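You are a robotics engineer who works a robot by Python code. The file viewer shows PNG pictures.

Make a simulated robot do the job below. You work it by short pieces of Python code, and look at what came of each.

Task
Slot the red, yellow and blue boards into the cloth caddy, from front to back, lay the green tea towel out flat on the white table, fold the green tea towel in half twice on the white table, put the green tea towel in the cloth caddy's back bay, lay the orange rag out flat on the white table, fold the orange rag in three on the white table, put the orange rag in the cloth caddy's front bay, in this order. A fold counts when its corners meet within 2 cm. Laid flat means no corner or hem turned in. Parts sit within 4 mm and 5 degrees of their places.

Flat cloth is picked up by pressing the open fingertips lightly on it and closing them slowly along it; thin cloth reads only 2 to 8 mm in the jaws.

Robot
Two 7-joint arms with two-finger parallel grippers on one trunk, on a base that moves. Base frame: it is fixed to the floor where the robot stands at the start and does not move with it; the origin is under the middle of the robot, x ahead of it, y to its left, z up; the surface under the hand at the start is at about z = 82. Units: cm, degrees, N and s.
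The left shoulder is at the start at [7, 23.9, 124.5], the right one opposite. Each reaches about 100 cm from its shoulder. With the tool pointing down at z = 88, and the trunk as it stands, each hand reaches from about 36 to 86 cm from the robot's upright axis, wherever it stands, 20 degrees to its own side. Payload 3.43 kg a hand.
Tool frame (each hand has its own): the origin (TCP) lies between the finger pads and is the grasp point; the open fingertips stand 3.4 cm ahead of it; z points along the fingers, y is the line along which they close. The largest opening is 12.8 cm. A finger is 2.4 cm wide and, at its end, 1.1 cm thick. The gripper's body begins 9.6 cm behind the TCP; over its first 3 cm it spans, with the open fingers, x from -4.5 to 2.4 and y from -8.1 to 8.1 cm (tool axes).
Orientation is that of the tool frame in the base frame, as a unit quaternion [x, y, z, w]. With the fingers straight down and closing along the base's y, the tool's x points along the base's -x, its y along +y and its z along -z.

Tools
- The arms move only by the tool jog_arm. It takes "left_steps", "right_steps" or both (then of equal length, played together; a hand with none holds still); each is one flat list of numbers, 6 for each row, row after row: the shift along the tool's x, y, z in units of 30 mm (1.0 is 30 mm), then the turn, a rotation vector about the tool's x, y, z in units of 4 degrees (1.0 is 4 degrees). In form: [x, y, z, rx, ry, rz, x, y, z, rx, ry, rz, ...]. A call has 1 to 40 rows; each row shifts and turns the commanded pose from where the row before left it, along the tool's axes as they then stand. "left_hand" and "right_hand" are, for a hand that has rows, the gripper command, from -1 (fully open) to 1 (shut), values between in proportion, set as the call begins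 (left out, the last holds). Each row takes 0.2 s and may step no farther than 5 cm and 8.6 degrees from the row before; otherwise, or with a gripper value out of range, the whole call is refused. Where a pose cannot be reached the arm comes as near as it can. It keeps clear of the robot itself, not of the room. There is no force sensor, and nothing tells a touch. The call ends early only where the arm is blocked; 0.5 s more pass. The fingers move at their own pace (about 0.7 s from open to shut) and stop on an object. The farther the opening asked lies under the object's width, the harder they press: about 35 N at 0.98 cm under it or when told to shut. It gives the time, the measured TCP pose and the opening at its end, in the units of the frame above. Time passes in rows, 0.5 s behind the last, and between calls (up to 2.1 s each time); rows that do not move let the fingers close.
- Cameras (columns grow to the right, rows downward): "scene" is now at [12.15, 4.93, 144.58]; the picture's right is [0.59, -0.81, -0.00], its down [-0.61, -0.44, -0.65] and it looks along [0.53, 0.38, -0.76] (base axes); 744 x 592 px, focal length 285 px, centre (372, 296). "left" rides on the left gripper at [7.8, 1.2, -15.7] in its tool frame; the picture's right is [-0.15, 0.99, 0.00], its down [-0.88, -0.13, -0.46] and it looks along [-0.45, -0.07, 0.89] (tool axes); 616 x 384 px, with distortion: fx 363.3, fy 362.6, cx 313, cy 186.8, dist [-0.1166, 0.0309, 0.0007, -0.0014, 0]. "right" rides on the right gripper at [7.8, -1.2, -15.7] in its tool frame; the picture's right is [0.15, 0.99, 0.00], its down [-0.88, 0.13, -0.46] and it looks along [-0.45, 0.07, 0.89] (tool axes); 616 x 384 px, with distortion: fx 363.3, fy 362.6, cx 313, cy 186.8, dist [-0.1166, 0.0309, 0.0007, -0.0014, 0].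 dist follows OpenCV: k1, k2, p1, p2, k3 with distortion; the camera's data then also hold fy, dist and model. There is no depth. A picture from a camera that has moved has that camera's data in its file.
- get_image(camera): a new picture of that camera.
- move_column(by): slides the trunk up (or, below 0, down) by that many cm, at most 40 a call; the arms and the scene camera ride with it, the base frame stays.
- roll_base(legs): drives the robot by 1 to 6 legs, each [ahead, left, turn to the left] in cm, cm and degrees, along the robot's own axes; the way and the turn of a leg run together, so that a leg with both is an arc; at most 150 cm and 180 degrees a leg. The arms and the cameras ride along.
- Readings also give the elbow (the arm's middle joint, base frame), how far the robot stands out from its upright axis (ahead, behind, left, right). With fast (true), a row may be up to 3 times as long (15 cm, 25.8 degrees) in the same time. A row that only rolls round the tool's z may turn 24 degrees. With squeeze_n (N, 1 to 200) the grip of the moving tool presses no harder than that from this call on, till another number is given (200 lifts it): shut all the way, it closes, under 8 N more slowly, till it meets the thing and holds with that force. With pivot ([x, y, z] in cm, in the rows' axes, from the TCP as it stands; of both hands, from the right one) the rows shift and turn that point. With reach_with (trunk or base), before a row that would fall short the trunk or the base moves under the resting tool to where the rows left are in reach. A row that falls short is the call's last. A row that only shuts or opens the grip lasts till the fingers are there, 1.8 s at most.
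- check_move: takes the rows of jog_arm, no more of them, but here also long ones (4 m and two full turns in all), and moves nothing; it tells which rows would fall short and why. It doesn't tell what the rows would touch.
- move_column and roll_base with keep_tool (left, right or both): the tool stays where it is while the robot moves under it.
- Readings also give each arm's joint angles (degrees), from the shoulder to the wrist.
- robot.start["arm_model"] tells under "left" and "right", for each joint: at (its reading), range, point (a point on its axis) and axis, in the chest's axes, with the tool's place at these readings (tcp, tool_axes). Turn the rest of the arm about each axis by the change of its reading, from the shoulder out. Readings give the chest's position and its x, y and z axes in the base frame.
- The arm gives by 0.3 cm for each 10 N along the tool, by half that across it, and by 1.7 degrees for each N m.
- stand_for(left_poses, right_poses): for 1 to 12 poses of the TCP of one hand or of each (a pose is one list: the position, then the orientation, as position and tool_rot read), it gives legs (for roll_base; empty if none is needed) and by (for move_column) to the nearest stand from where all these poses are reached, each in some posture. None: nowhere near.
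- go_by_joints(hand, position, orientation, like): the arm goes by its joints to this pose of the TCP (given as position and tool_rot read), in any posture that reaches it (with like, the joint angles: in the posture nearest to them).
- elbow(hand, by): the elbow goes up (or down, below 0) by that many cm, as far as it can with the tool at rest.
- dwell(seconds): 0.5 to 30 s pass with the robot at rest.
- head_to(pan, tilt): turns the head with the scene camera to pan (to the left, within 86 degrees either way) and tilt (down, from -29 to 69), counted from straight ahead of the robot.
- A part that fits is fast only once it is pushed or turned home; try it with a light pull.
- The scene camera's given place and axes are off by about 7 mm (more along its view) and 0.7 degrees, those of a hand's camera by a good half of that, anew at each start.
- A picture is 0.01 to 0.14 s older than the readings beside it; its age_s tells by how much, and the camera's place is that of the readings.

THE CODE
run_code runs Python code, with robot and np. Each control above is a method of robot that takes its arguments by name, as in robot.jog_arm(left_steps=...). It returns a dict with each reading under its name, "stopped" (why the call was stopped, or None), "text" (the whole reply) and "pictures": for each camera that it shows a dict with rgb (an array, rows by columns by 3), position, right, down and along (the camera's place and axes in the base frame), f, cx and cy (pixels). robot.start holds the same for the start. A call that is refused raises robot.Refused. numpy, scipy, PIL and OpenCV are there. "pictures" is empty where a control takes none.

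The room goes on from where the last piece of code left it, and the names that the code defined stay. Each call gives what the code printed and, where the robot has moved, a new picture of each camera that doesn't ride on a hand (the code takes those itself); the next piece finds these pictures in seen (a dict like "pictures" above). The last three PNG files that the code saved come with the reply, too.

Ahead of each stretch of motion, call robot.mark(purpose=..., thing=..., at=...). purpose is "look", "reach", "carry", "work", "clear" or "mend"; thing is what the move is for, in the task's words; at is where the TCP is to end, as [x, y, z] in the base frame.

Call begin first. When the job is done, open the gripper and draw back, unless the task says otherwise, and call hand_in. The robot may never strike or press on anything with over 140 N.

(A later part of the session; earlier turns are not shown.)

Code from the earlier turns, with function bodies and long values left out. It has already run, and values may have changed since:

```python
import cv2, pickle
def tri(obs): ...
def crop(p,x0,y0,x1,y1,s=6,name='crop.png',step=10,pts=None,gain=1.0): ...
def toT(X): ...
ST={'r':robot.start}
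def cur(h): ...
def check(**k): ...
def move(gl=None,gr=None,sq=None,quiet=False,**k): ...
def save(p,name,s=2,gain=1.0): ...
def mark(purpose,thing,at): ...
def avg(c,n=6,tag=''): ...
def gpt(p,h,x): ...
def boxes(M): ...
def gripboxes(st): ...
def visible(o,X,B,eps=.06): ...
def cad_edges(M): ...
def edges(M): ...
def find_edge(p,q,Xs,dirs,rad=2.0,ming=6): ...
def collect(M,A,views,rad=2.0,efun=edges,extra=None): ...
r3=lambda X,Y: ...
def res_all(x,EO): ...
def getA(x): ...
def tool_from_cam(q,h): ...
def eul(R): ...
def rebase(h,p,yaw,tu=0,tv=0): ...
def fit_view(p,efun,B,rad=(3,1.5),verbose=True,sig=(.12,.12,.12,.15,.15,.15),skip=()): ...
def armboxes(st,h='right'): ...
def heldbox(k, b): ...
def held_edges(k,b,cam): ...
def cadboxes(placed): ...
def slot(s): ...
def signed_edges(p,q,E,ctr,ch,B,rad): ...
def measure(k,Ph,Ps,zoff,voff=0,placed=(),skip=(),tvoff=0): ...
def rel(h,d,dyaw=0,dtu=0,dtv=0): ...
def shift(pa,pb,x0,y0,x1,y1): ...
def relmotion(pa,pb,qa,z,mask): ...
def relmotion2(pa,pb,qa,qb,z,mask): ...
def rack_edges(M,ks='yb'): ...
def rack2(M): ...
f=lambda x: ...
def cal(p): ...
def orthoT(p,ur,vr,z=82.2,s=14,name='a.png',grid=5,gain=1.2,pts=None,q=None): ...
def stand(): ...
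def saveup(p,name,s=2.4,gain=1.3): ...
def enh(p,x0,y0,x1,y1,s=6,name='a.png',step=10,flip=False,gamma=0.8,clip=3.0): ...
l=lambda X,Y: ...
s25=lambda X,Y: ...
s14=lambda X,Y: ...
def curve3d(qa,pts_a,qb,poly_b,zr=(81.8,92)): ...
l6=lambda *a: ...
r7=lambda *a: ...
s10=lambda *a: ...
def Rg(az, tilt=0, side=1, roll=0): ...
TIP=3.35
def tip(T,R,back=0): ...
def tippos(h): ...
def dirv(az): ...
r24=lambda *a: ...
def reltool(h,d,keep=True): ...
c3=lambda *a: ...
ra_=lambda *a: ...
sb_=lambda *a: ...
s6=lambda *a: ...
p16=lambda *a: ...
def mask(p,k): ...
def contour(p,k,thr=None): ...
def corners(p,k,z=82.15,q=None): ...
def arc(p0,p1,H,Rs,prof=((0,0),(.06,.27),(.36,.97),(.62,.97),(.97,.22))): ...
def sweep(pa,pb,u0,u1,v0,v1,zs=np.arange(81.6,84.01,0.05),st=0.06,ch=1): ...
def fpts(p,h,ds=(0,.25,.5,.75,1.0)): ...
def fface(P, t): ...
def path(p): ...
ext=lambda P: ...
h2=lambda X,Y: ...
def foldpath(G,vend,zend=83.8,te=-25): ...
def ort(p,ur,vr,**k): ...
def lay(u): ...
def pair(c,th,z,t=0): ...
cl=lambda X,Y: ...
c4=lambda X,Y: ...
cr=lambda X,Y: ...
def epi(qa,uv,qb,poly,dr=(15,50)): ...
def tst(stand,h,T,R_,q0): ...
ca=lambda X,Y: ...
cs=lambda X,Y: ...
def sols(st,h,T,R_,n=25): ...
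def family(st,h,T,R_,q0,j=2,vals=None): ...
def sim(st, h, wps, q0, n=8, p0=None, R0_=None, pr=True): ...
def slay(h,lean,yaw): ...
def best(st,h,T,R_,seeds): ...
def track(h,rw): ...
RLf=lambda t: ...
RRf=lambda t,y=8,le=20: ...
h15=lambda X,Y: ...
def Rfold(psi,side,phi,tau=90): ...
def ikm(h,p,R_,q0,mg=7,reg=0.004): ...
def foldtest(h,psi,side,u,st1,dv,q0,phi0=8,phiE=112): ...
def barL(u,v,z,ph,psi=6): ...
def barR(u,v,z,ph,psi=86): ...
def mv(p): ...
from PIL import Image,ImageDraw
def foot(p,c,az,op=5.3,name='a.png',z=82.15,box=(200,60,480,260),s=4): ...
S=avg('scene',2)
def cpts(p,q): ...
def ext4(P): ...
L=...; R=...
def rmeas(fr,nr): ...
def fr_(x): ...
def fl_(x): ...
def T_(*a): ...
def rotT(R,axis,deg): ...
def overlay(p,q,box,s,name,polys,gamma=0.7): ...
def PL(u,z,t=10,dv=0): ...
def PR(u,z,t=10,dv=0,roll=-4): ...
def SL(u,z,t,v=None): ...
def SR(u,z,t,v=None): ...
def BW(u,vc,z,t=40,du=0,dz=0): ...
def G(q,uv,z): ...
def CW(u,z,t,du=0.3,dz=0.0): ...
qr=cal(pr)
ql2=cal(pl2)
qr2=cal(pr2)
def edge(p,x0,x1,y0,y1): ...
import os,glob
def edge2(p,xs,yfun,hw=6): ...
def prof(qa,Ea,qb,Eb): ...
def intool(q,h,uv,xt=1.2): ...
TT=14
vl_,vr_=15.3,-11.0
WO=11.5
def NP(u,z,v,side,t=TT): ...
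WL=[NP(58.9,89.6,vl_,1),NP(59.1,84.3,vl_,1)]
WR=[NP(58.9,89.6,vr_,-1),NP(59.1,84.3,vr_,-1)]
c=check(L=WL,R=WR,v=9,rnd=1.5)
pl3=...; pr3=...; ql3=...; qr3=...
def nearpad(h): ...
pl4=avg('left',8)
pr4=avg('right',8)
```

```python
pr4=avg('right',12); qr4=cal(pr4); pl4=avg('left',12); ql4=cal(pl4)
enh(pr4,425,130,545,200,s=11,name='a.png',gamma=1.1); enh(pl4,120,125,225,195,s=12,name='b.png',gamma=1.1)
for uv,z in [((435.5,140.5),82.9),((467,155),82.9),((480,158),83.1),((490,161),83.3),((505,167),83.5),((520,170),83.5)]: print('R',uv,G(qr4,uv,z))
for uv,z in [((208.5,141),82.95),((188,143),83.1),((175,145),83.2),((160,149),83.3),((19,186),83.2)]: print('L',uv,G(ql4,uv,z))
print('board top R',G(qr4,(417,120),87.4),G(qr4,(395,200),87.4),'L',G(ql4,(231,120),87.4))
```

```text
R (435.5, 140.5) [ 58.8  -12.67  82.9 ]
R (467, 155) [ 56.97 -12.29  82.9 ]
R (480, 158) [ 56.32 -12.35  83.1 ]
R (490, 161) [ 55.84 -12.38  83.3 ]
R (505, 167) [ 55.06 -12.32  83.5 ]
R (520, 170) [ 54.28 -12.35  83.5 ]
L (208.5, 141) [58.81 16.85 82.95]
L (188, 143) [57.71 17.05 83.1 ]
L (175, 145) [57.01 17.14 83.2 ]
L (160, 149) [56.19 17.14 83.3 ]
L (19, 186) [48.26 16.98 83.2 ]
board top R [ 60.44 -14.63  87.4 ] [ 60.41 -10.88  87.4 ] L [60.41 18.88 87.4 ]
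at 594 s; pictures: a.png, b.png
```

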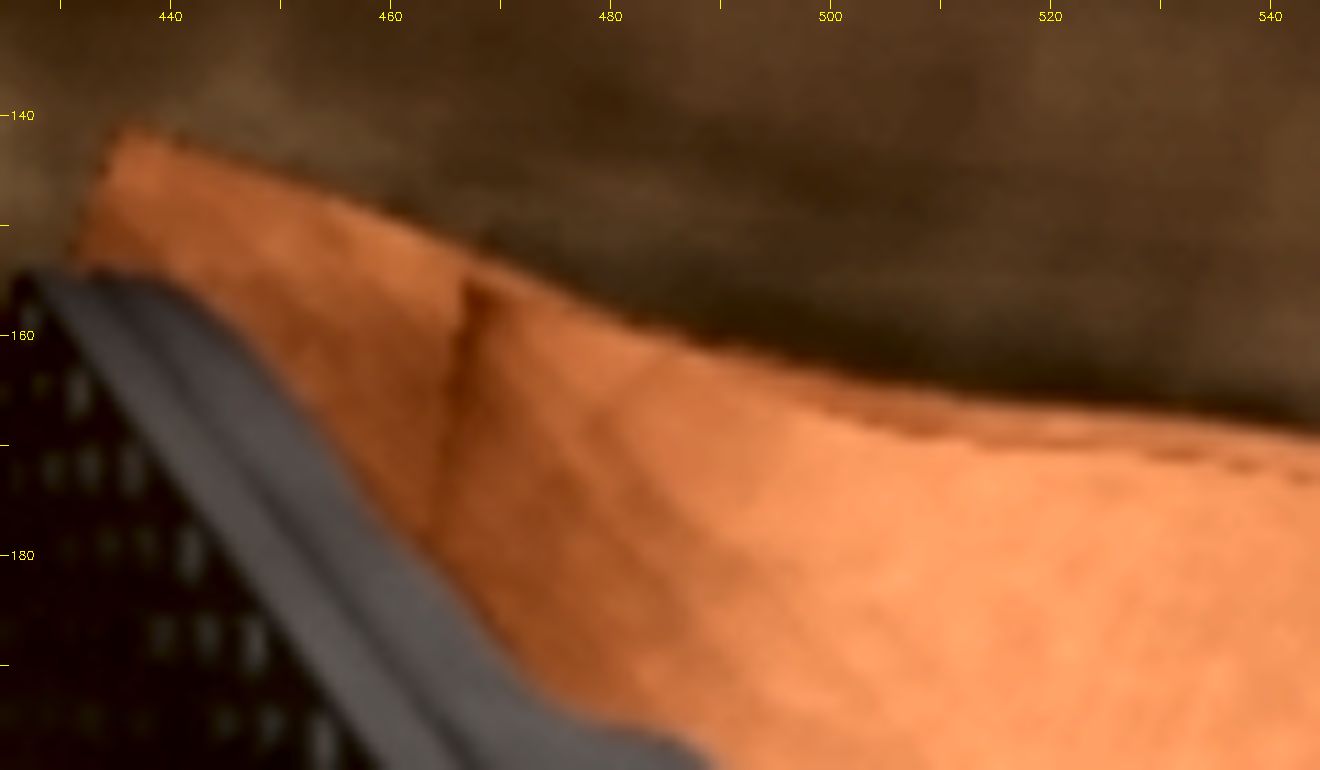

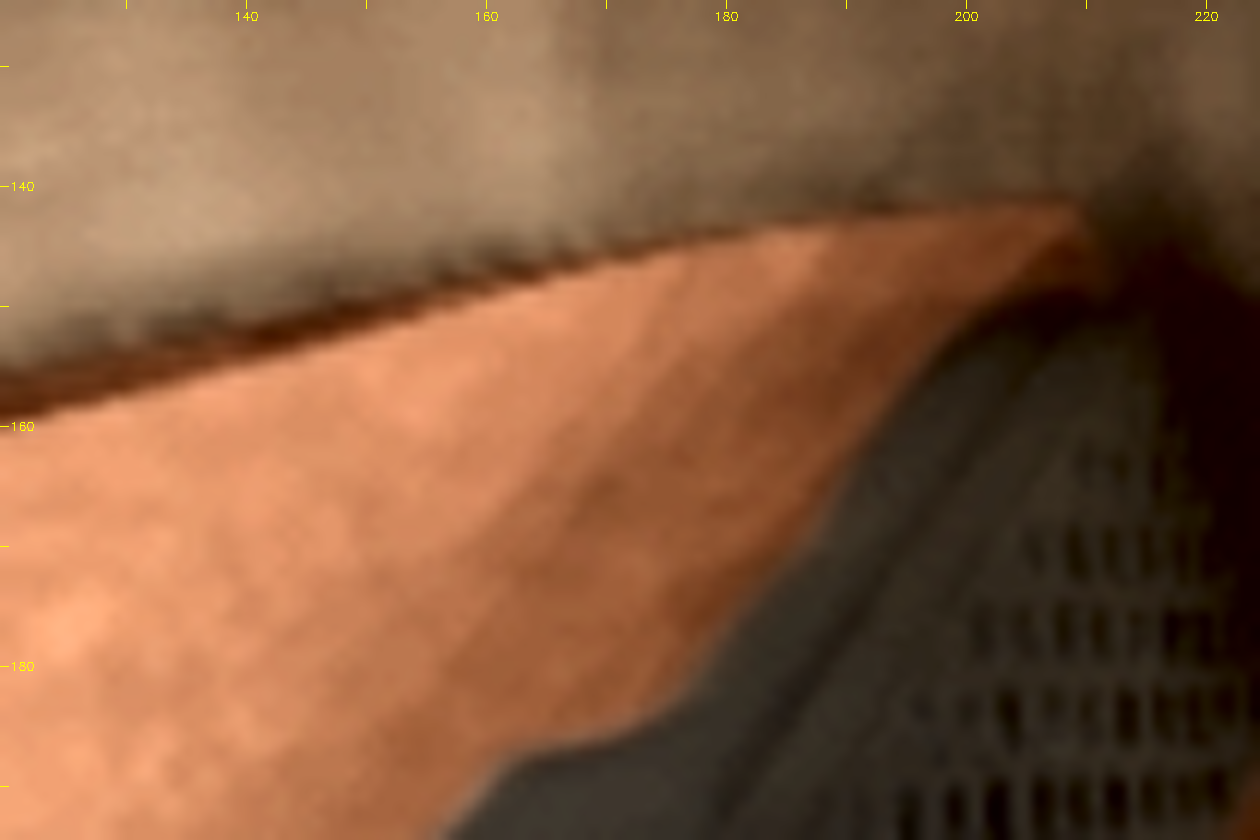

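```python
mark('mend','orange rag',NP(57.95,83.0,vr_+0.15,-1)[0])
move(L=[NP(58.95,83.05,vl_,1),NP(58.3,83.07,vl_,1)],R=[NP(58.95,82.97,vr_+0.15,-1),NP(57.95,82.99,vr_+0.15,-1)],v=1.5,rnd=0.1,keep=True)
print(nearpad('left'),nearpad('right'))
pl5=avg('left',8); pr5=avg('right',8); ql5=cal(pl5); qr5=cal(pr5)
crop(pr5,390,110,616,250,s=6,name='a.png',gain=1.2); crop(pl5,0,110,250,250,s=6,name='b.png',gain=1.5)
```

```text
left T [63.15 15.29 87.95] yaw,tu,tv [-89.96  -0.13 -14.09] grip 11.4 q [71.9, 24.1, -89.2, 69.4, 65.4, -68.4, -39.8] elb [ 32.19  37.34 119.02]
right T [ 62.91 -10.62  87.75] yaw,tu,tv [ 90.16   0.25 -13.63] grip 11.52 q [65.5, 15.1, -75.9, 65.0, 55.3, -76.9, -41.5] elb [ 31.75 -33.24 114.67]
t 594.9 base T [-13.74  -0.68] -0.5 chest [-12.94  -0.81 131.41] stopped None
[58.44 15.28 83.31] [ 58.1  -10.62  83.14]
at 595 s; pictures: scene, a.png, b.png
```

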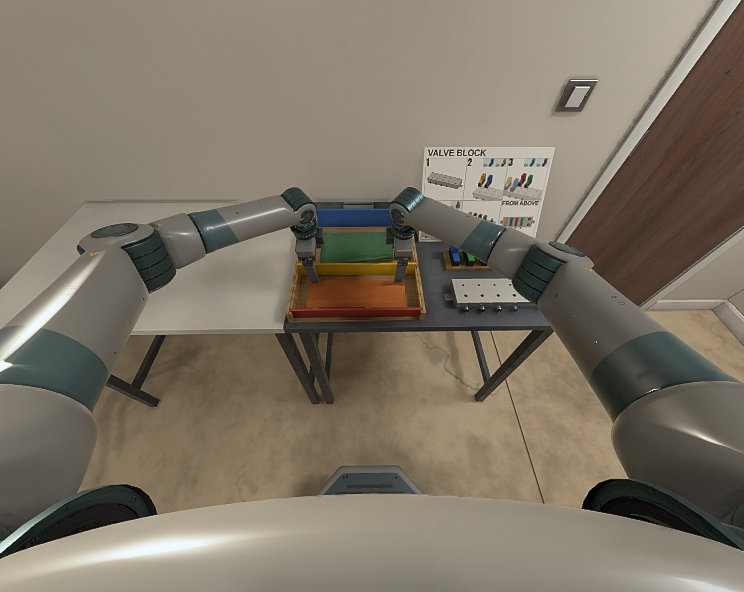

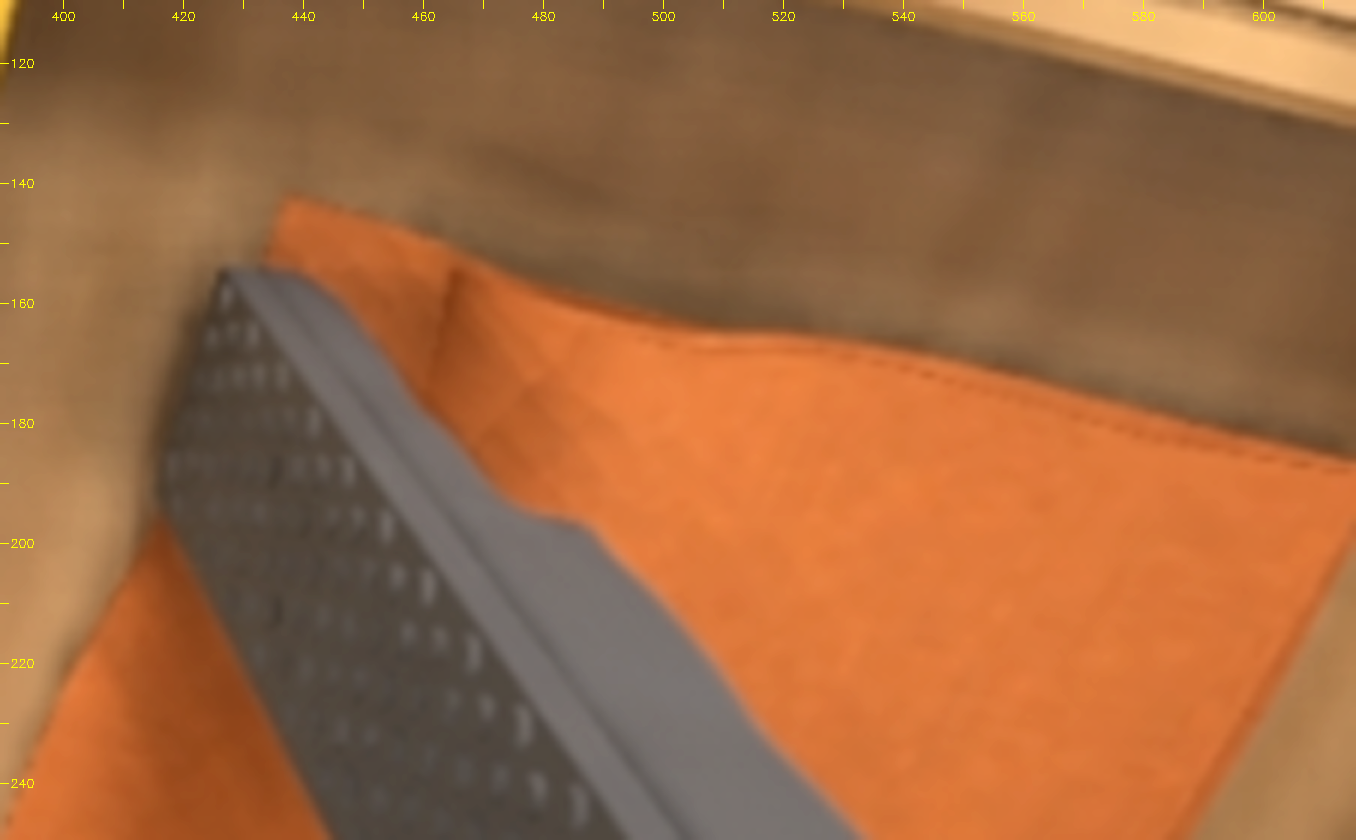

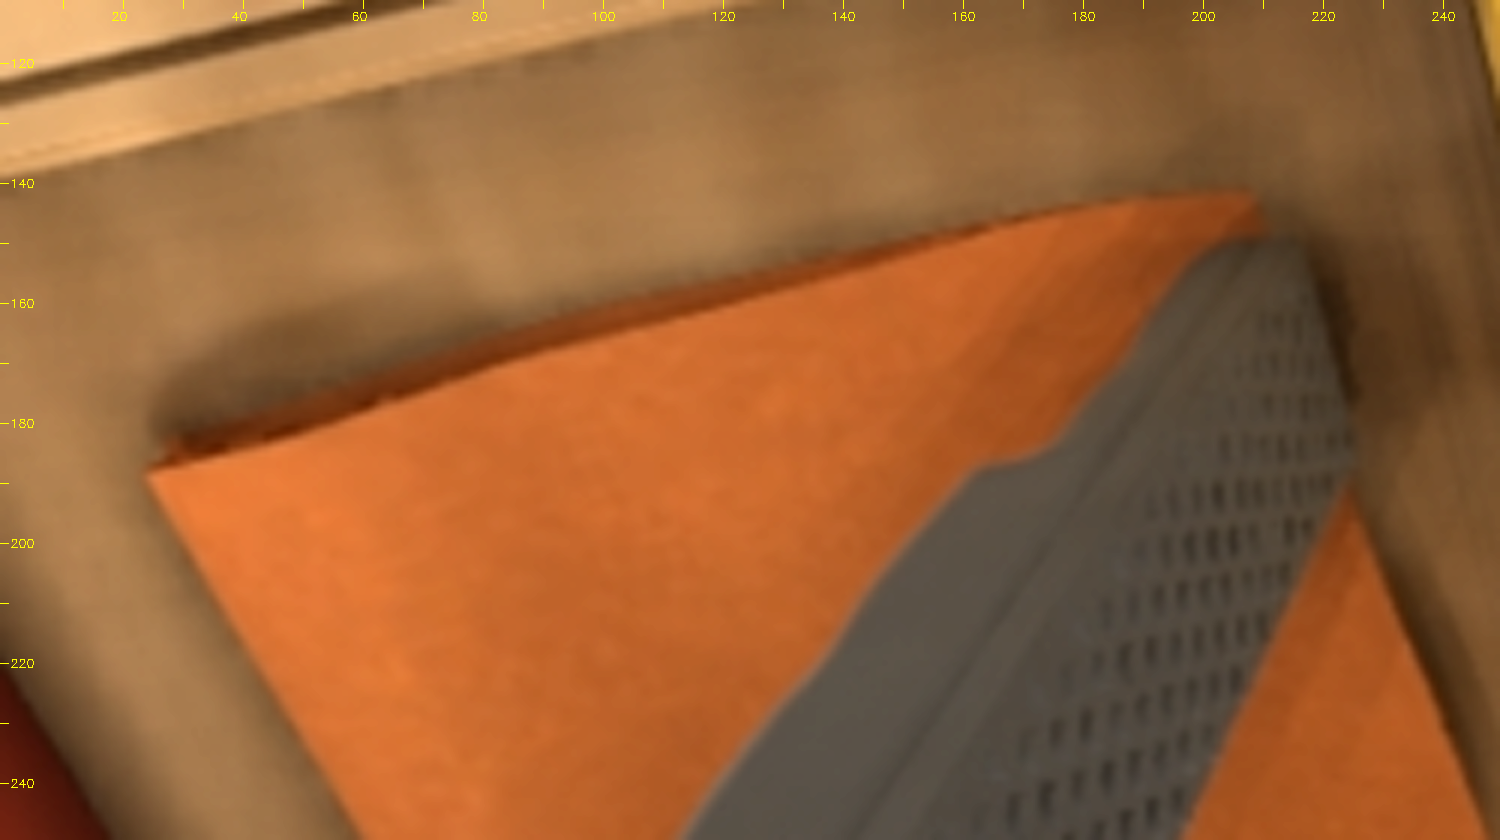

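```python
pr5=avg('right',12); qr5=cal(pr5); pl5=avg('left',12); ql5=cal(pl5)
for nm,q_,pts in [('before',qr4,[((435.5,140.5),82.95),((467,155),83.0),((464,178),83.0),((616,218),83.2),((597,248),83.2)]),('after',qr5,[((437.5,141.5),82.95),((465,154),83.0),((460.5,176),83.0),((616,196),83.2),((588,248),83.2)])]:
    print(nm,[tuple(G(q_,uv,z)[:2]) for uv,z in pts])
print('L before',G(ql4,(208.5,141),82.95),G(ql4,(19,186),83.2),G(ql4,(54,248),83.2))
print('L after',G(ql5,(207.5,141.5),82.95),G(ql5,(24,188),83.2),G(ql5,(28,182),83.0),G(ql5,(59,248),83.2))
save(pl5,'l.png',2,1.2); save(pr5,'r.png',2,1.1); enh(pr5,425,130,545,200,s=11,name='a.png',gamma=1.1)
```

```text
(p, ur, vr, z=82.2, s=14, name='a.png', grid=5, gain=1.2, pts=None, q=None)
before [(np.float64(58.81), np.float64(-12.68)), (np.float64(57.0), np.float64(-12.32)), (np.float64(56.73), np.float64(-11.01)), (np.float64(48.23), np.float64(-10.93)), (np.float64(48.27), np.float64(-8.91))]
after [(np.float64(57.65), np.float64(-12.54)), (np.float64(56.08), np.float64(-12.23)), (np.float64(55.91), np.float64(-10.96)), (np.float64(47.86), np.float64(-12.01)), (np.float64(47.74), np.float64(-8.65))]
L before [58.81 16.85 82.95] [48.26 16.98 83.2 ] [48.26 12.78 83.2 ]
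L after [57.99 16.89 82.95] [47.71 16.84 83.2 ] [47.95 17.06 83.  ] [47.79 12.75 83.2 ]
at 595 s; pictures: l.png, r.png, a.png
```

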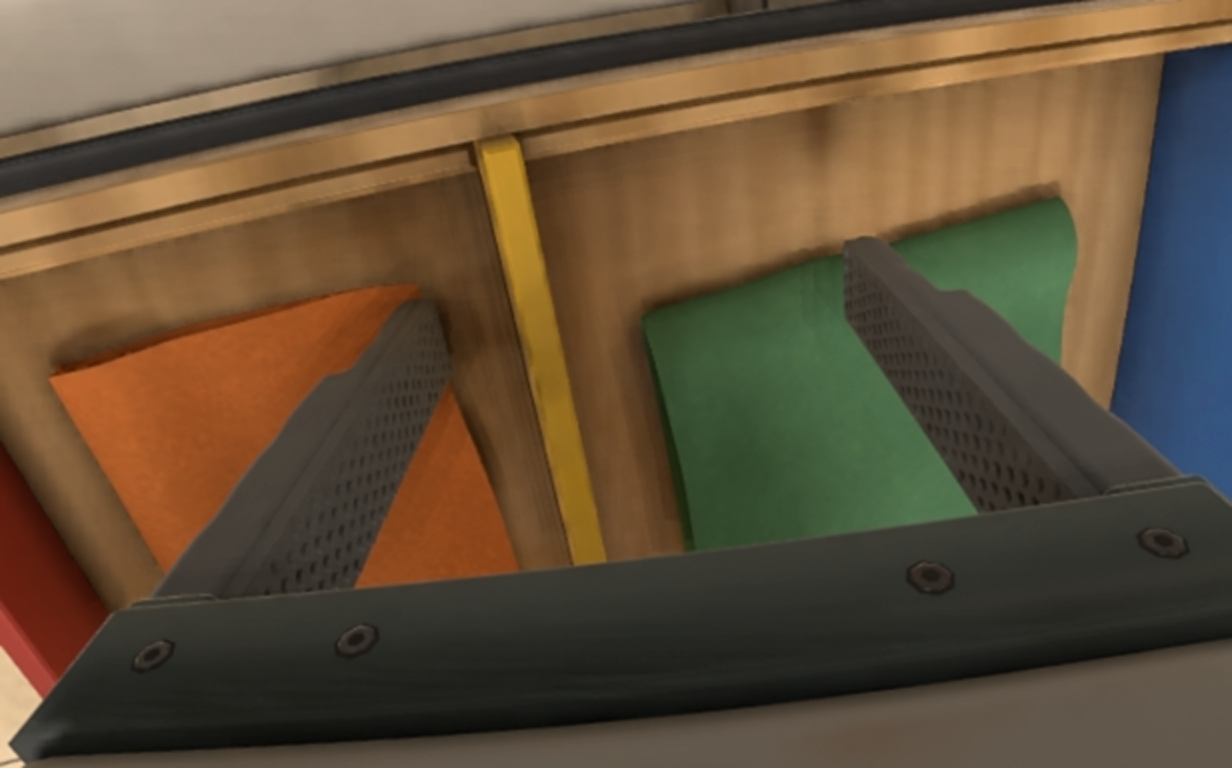

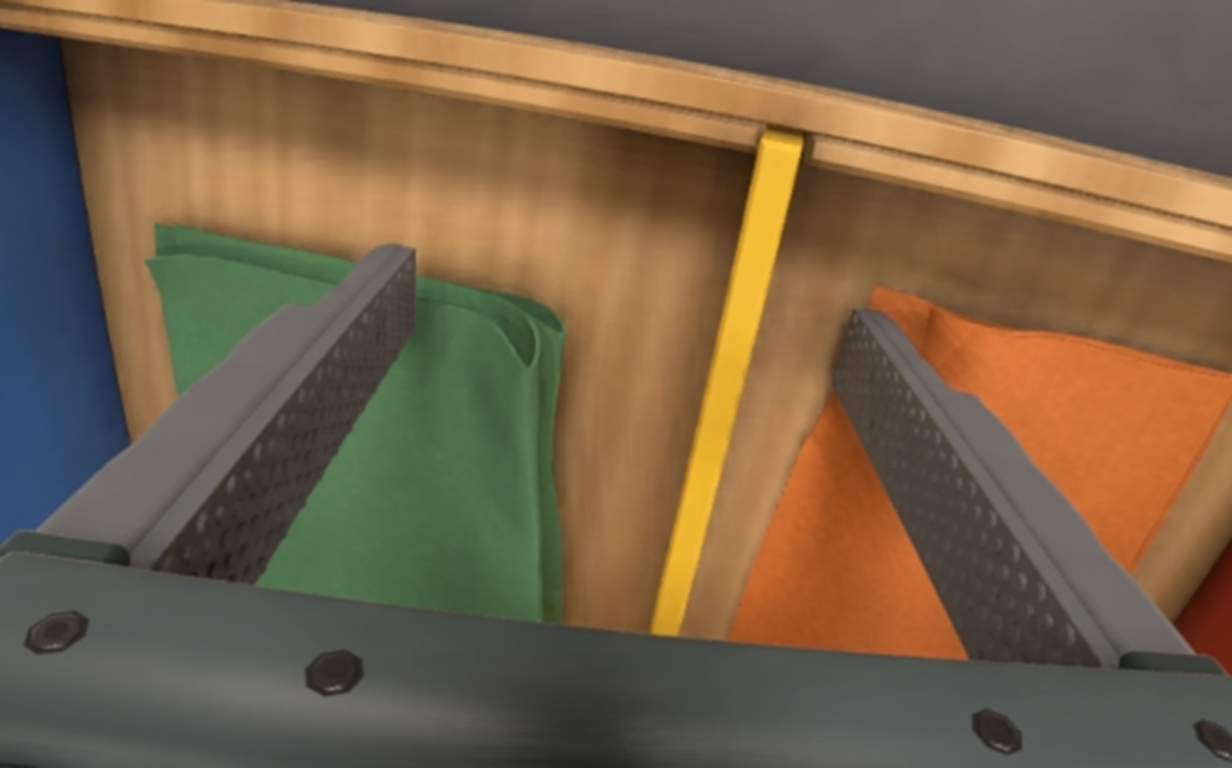

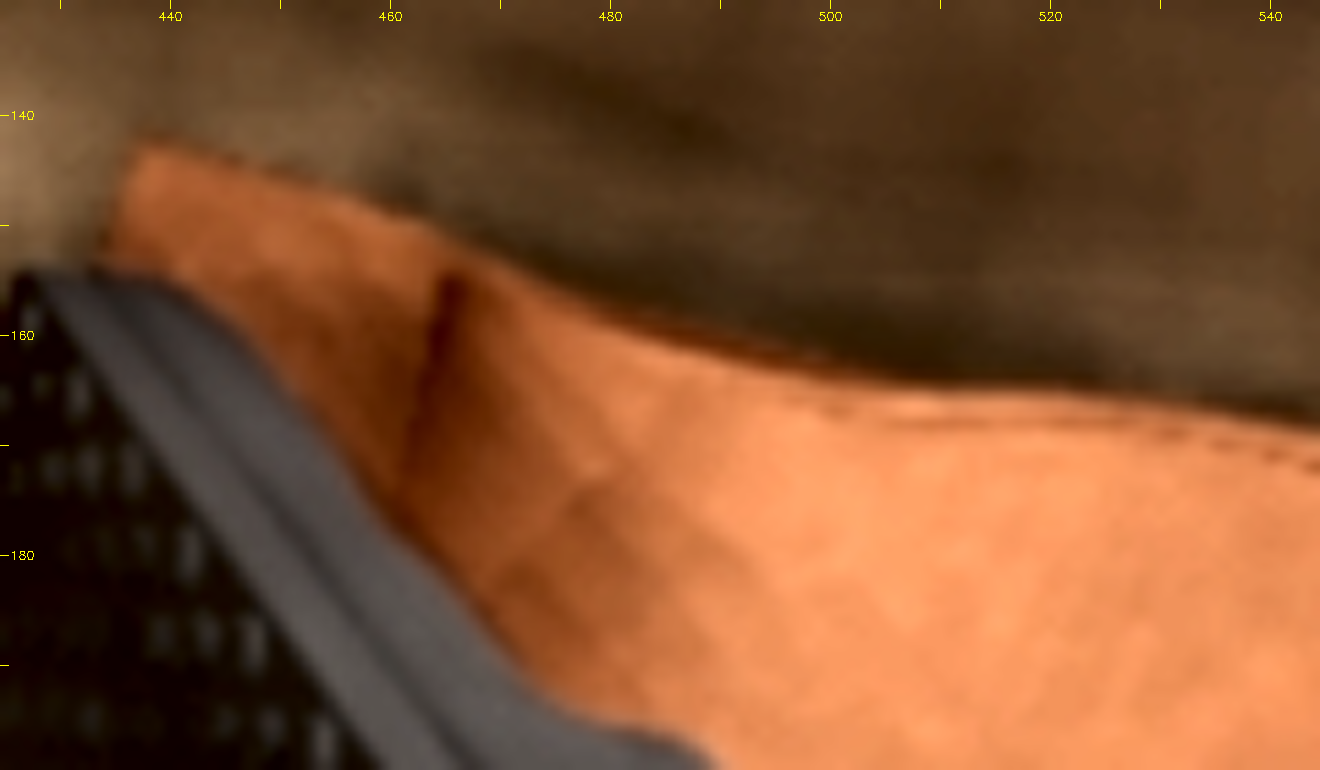

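```python
mark('clear','orange rag',NP(58.3,85.3,vr_+0.15,-1)[0])
move(L=[NP(58.4,84.0,vl_,1),NP(58.6,85.3,vl_,1)],R=[NP(58.05,84.0,vr_+0.15,-1),NP(58.4,85.3,vr_+0.15,-1)],v=3,rnd=0.3,keep=True)
pl6=avg('left',12); pr6=avg('right',12); ql6=cal(pl6); qr6=cal(pr6)
print(nearpad('left'),nearpad('right'))
enh(pr6,400,110,616,230,s=6,name='a.png',gamma=1.0); enh(pl6,10,110,240,230,s=6,name='b.png',gamma=1.0)
```

```text
left T [63.27 15.47 90.12] yaw,tu,tv [-90.05   0.01 -14.27] grip 11.44 q [73.2, 24.8, -88.6, 71.2, 65.9, -70.2, -39.3] elb [ 32.31  37.96 119.97]
right T [ 63.21 -10.94  89.8 ] yaw,tu,tv [ 90.27   0.07 -13.95] grip 11.53 q [66.7, 15.5, -75.3, 66.1, 55.7, -78.6, -41.4] elb [ 32.24 -33.77 115.6 ]
t 596.4 base T [-13.74  -0.69] -0.5 chest [-12.87  -0.92 131.41] stopped None
[58.55 15.48 85.46] [ 58.42 -10.96  85.16]
at 596 s; pictures: scene, a.png, b.png
```

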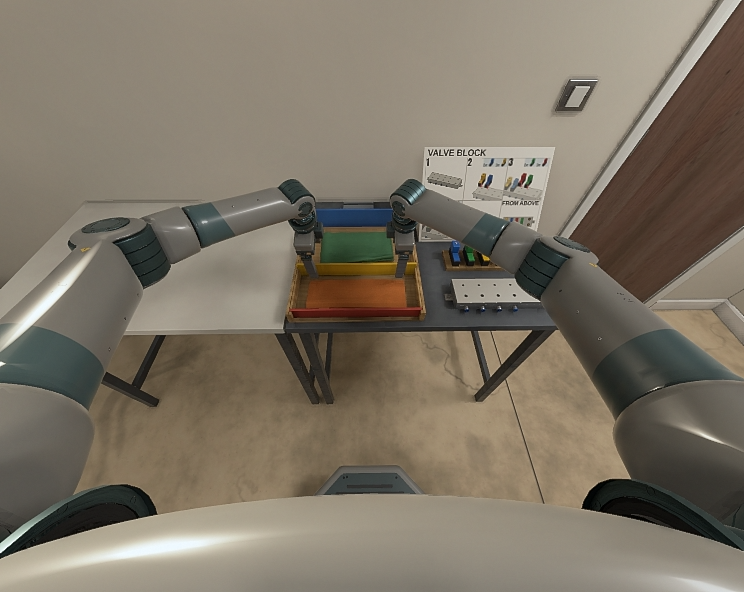

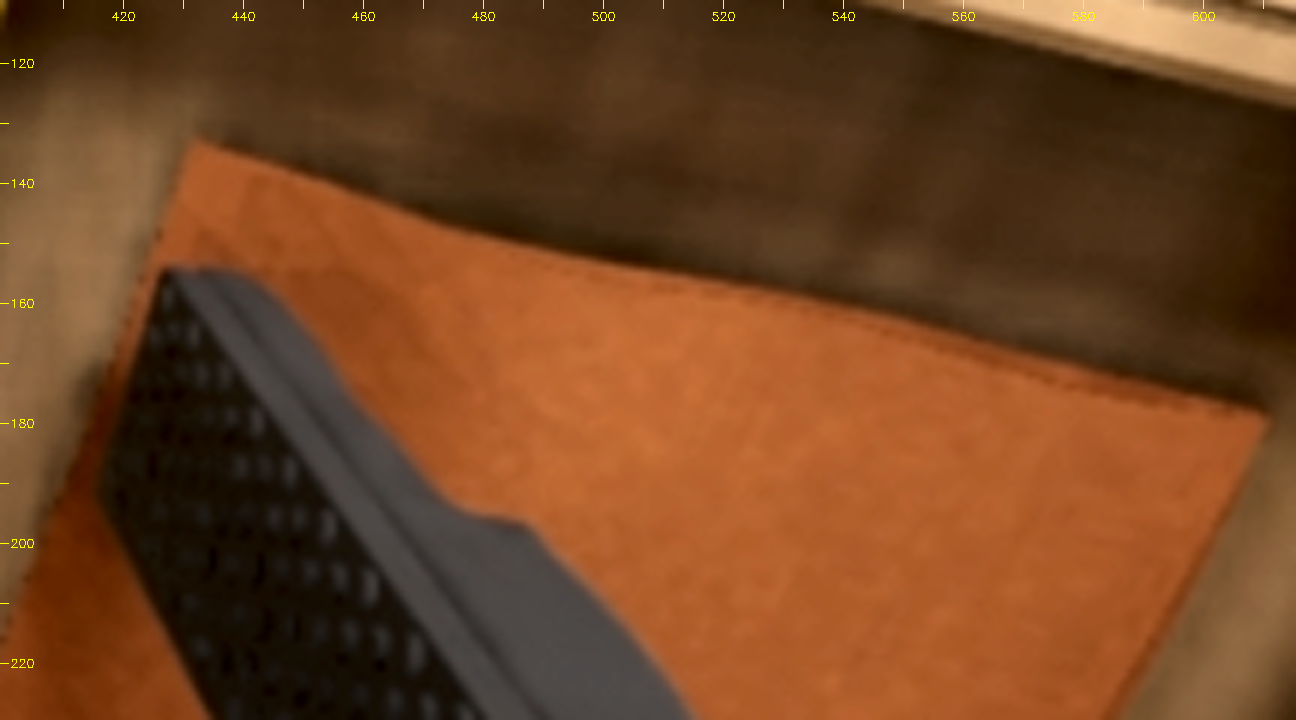

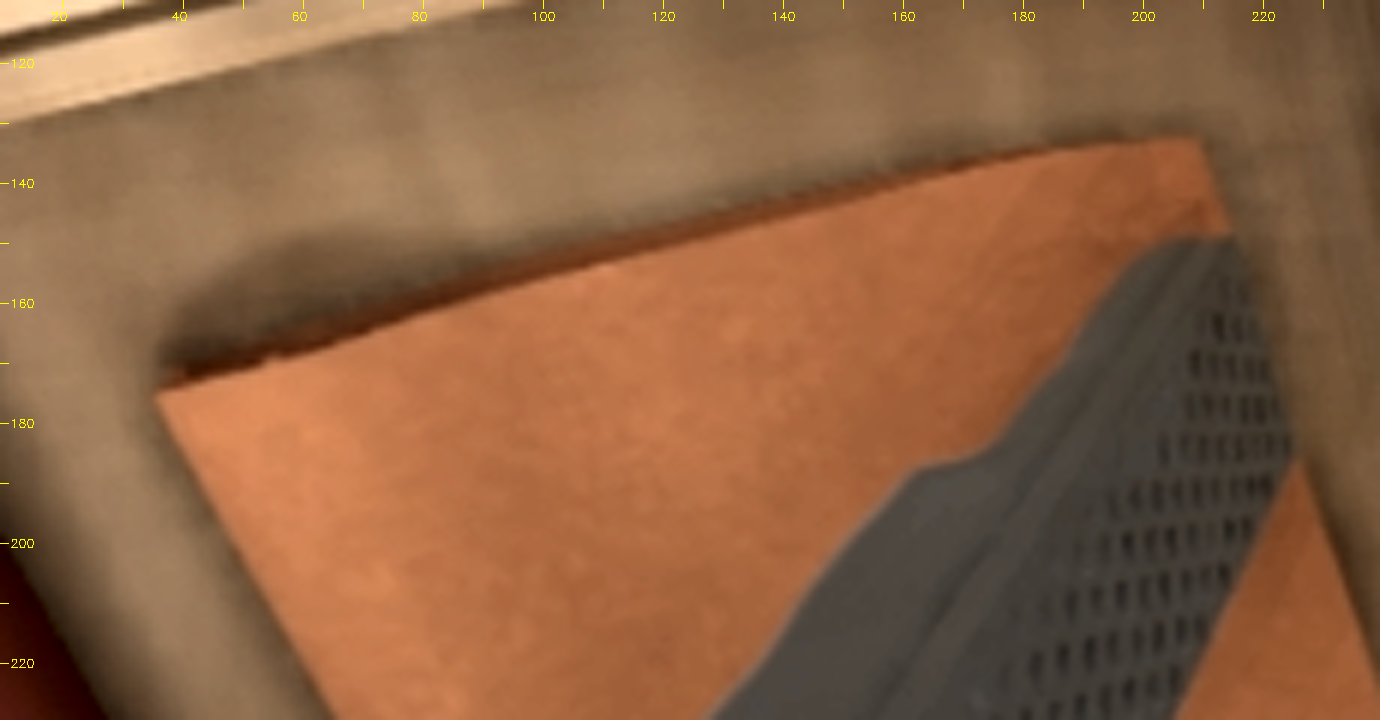

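```python
print('before R',G(qr3,(431,141),83.0),G(qr3,(614,188),83.2),' L',G(ql3,(208.5,138),83.1),G(ql3,(26,179),83.3))
print('after  R',G(qr6,(431.5,132.5),83.0),G(qr6,(611,178),83.2),' L',G(ql6,(208.5,132.5),83.1),G(ql6,(35,175.5),83.3))
print('board',G(qr6,(399,112),87.4))
A=orthoT(pr3,(45,63),(-15,-2),z=83.2,s=40,name='a.png',grid=1,q=qr3); B=orthoT(pr6,(45,63),(-15,-2),z=83.2,s=40,name='b.png',grid=1,q=qr6)
a=np.array(Image.open('a.png')); b=np.array(Image.open('b.png')); Image.fromarray(np.hstack([a,b])).save('a.png')
orthoT(pl3,(45,63),(6,19),z=83.2,s=40,name='b.png',grid=1,q=ql3,gain=1.5); orthoT(pl6,(45,63),(6,19),z=83.2,s=40,name='c.png',grid=1,q=ql6,gain=1.5)
a=np.array(Image.open('b.png')); b=np.array(Image.open('c.png')); Image.fromarray(np.hstack([a,b])).save('b.png'); os.remove('c.png')
```

```text
before R [ 58.82 -12.71  83.  ] [ 48.39 -12.61  83.2 ]  L [58.97 16.78 83.1 ] [48.45 16.98 83.3 ]
after  R [ 58.17 -12.61  83.  ] [ 47.67 -12.55  83.2 ]  L [58.28 16.92 83.1 ] [47.73 16.89 83.3 ]
board [ 60.4  -14.39  87.4 ]
at 596 s; pictures: a.png, b.png
```

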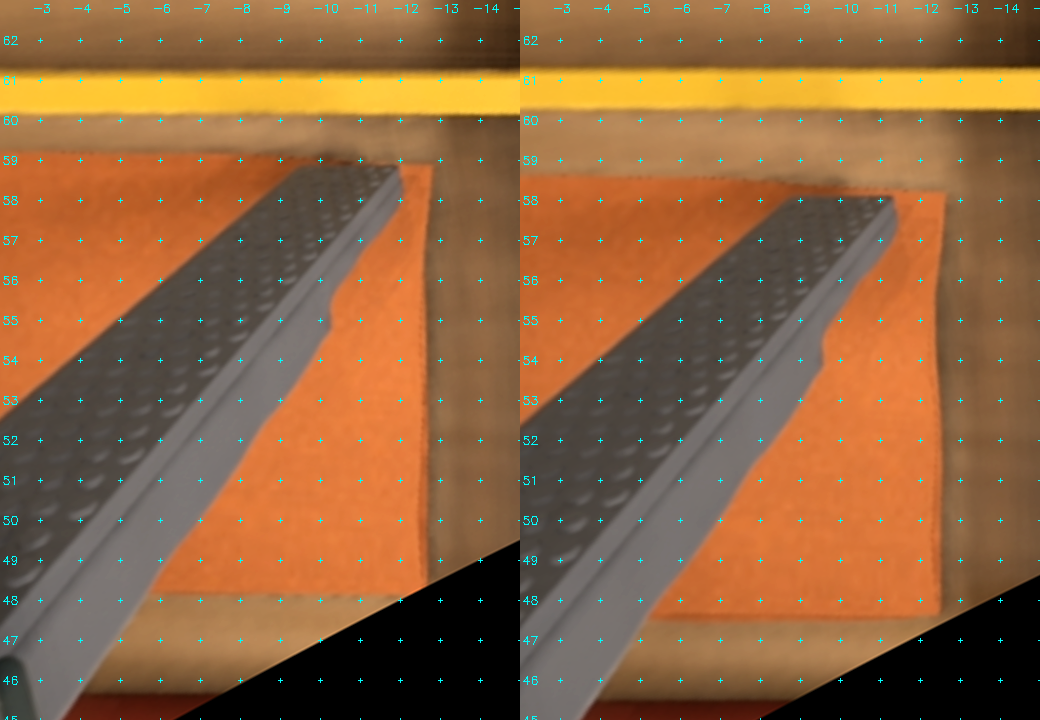

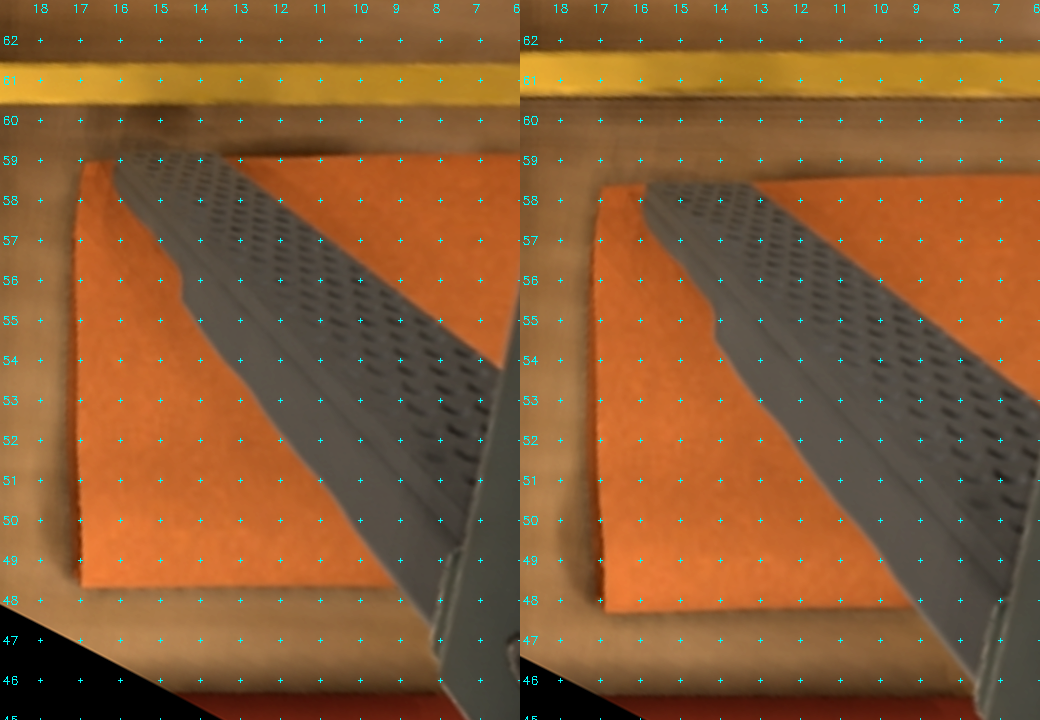

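```python
nm=['qo','qf','qc','qd','qa','qb','Lb','Ra','La','Rp','Lp','S','L','R','qr0','ql0','q','p','qs','qL','qR','qS','q_','Rb']
ims=[]
for k in nm:
    o=globals()[k]
    im=cv2.resize(o['rgb'],(400,260)) if isinstance(o,dict) and 'rgb' in o else np.zeros((260,400,3),np.uint8)
    im=im.copy(); cv2.putText(im,k,(5,20),0,.7,(255,255,0),2); ims.append(im)
M=np.vstack([np.hstack(ims[i:i+4]) for i in range(0,24,4)]); Image.fromarray(M).save('a.png')
g=dict(globals())
for k,v in list(g.items())[-260:]:
    if isinstance(v,np.ndarray) and v.size<=16 and v.dtype.kind=='f': print(k,np.round(v,2).tolist())
```

```text
RBn [[-0.98, -0.17, 0.14], [-0.18, 0.98, -0.11], [-0.12, -0.13, -0.98]]
GA [69.4, 96.5, 82.3]
GB [59.0, 96.2, 82.4]
RA0 [[0.98, 0.17, -0.12], [0.17, -0.99, -0.02], [-0.12, -0.0, -0.99]]
RH [[-0.43, -0.17, 0.89], [-0.07, 0.99, 0.15], [-0.9, 0.0, -0.44]]
hem [55.93, 33.25, 82.2]
R_ [[-0.17, 0.99, 0.0], [0.99, 0.17, 0.0], [0.0, 0.0, -1.0]]
RH2 [[-0.29, -0.03, 0.96], [-0.01, 1.0, 0.03], [-0.96, 0.0, -0.29]]
Rl [[0.21, -0.58, 0.79], [-0.15, -0.82, -0.56], [0.97, 0.0, -0.26]]
c2 [64.0, 88.03, 95.67]
RS [[0.1, -0.01, 1.0], [-0.99, 0.03, 0.1], [-0.03, -1.0, -0.0]]
LS [[-0.96, -0.01, 0.27], [-0.27, 0.03, -0.96], [-0.0, -1.0, -0.03]]
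rT [0.16, -0.97, -0.17]
RLd [[-0.12, 0.99, 0.01], [0.99, 0.12, -0.05], [-0.05, -0.0, -1.0]]
RRd [[0.12, -0.99, -0.01], [-0.99, -0.12, 0.05], [-0.05, 0.0, -1.0]]
R0_ [[0.17, -0.99, -0.01], [-0.98, -0.17, 0.05], [-0.05, 0.0, -1.0]]
a0 [47.56, 90.47]
a1 [46.83, 68.06]
mid [47.2, 79.26]
Rz [[1.0, -0.03], [0.03, 1.0]]
RLe [[-0.15, 0.99, 0.01], [0.99, 0.15, -0.05], [-0.05, -0.0, -1.0]]
RRe [[0.15, -0.99, -0.01], [-0.99, -0.15, 0.05], [-0.05, 0.0, -1.0]]
GL [[-0.27, 0.96, 0.0], [0.96, 0.27, 0.0], [0.0, 0.0, -1.0]]
GR [[0.27, -0.96, 0.0], [-0.96, -0.27, 0.0], [0.0, 0.0, -1.0]]
cL [39.88, 57.4, 81.27]
cR [40.04, 28.4, 81.25]
n_ [-0.1, 0.99, 0.0]
FR_ [78.69, 35.66, 82.2]
NR_ [51.3, 31.0, 82.2]
t_ [69.34, 35.12, 82.56]
e2 [0.96, 0.28, 0.0]
n2 [-0.28, 0.96, 0.0]
NLc [47.3, 56.5, 0.0]
NRc [55.85, 28.95, 0.0]
OL [47.81, 54.77, 0.0]
OR [55.27, 30.92, 0.0]
nv [0.51, 0.15, 0.85]
tr [61.31, 32.27, 87.29]
at 596 s; pictures: a.png
```

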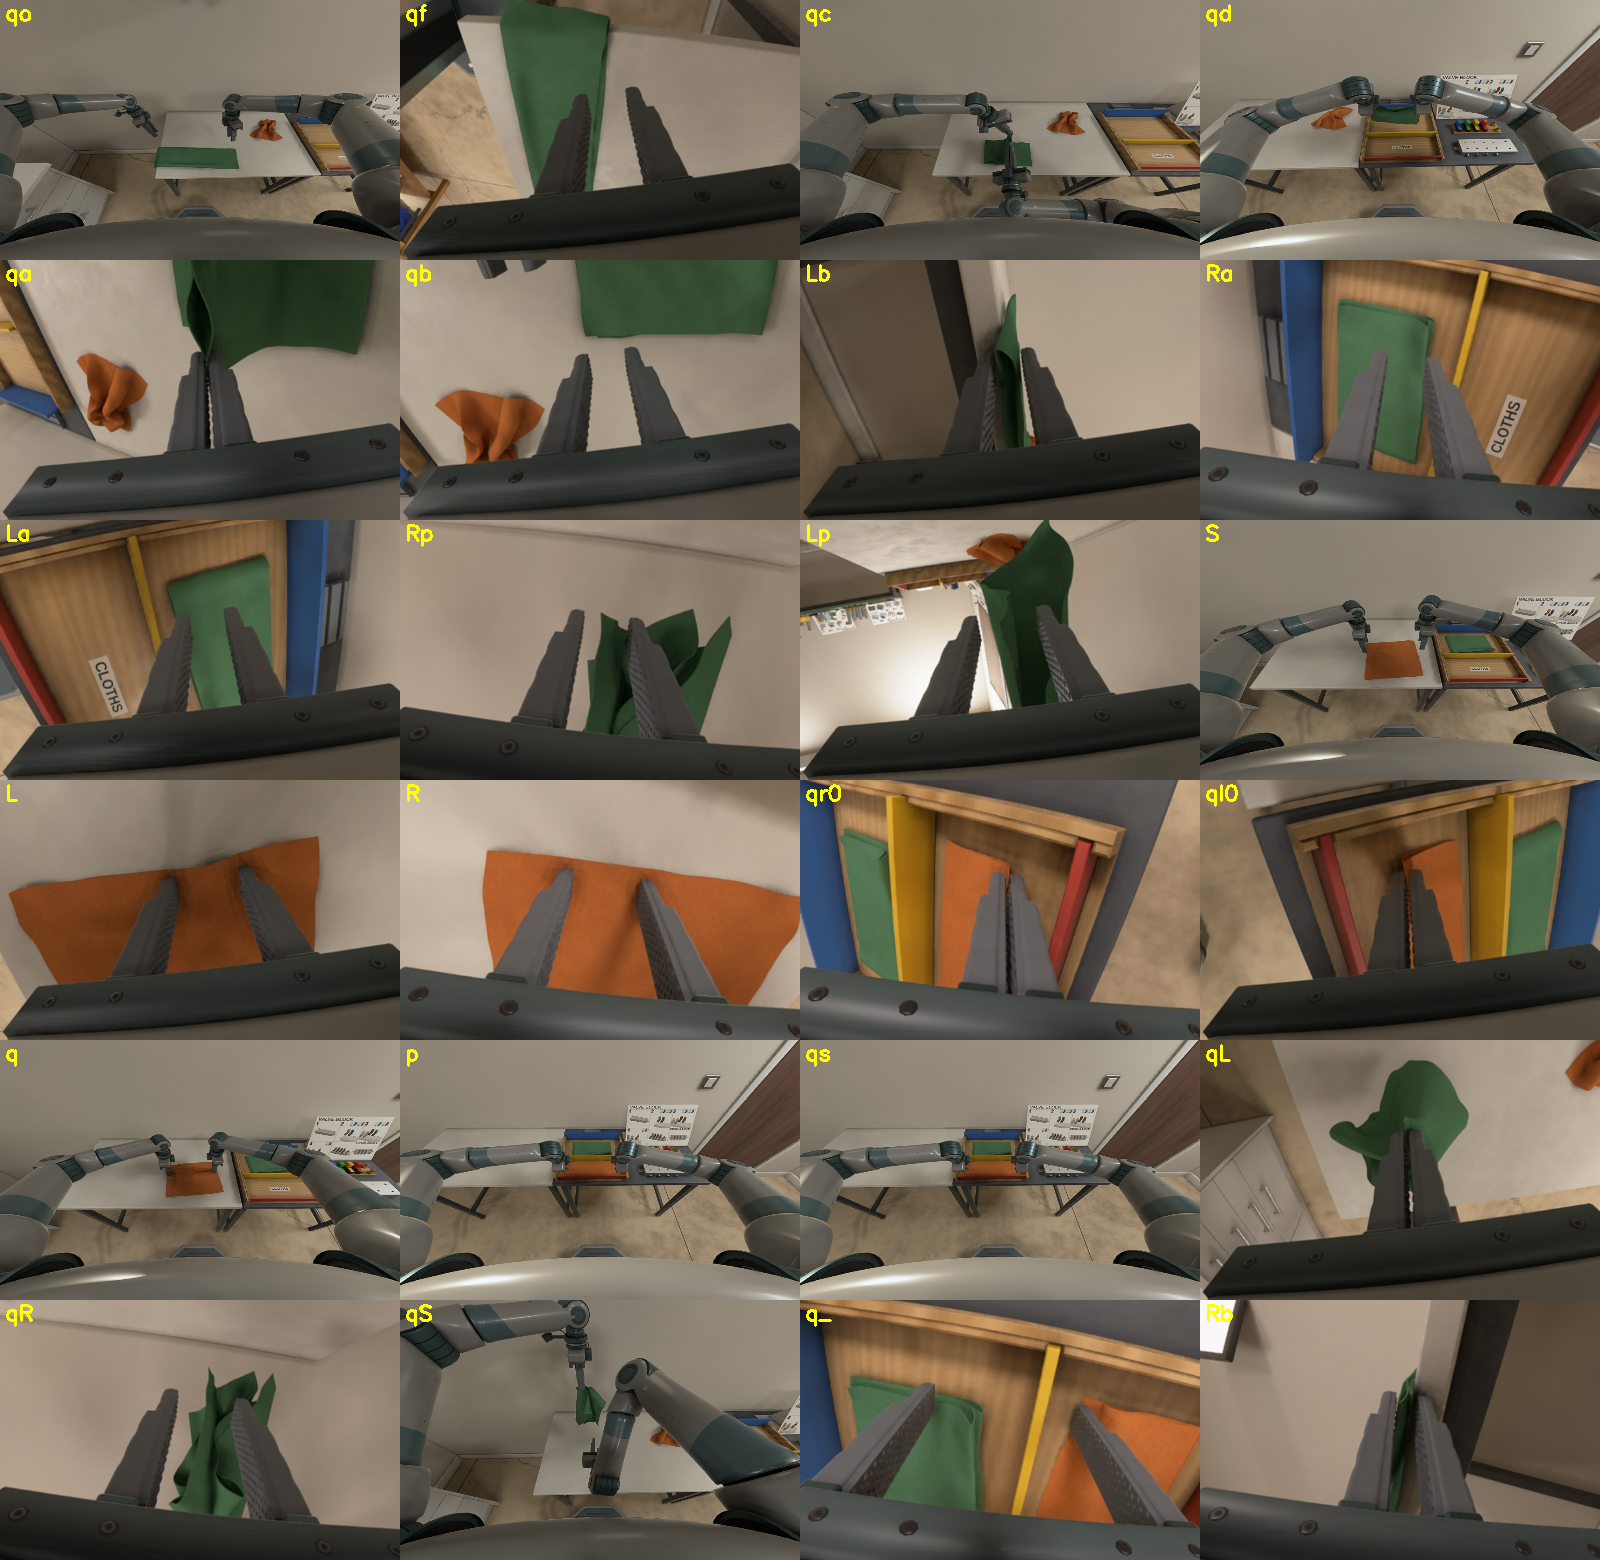

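```python
qS_=cal(S); qL_=cal(L); qR_=cal(R)
orthoT(S,(42,86),(24,66),z=82.2,s=24,name='a.png',grid=2,q=qS_)
orthoT(L,(42,86),(46,66),z=82.2,s=24,name='b.png',grid=2,q=qL_,gain=1.4); orthoT(R,(42,86),(24,44),z=82.2,s=24,name='c.png',grid=2,q=qR_)
a=np.array(Image.open('b.png')); b=np.array(Image.open('c.png')); Image.fromarray(np.hstack([a,b])).save('b.png'); os.remove('c.png')
```

```text
at 596 s; pictures: a.png, b.png
```

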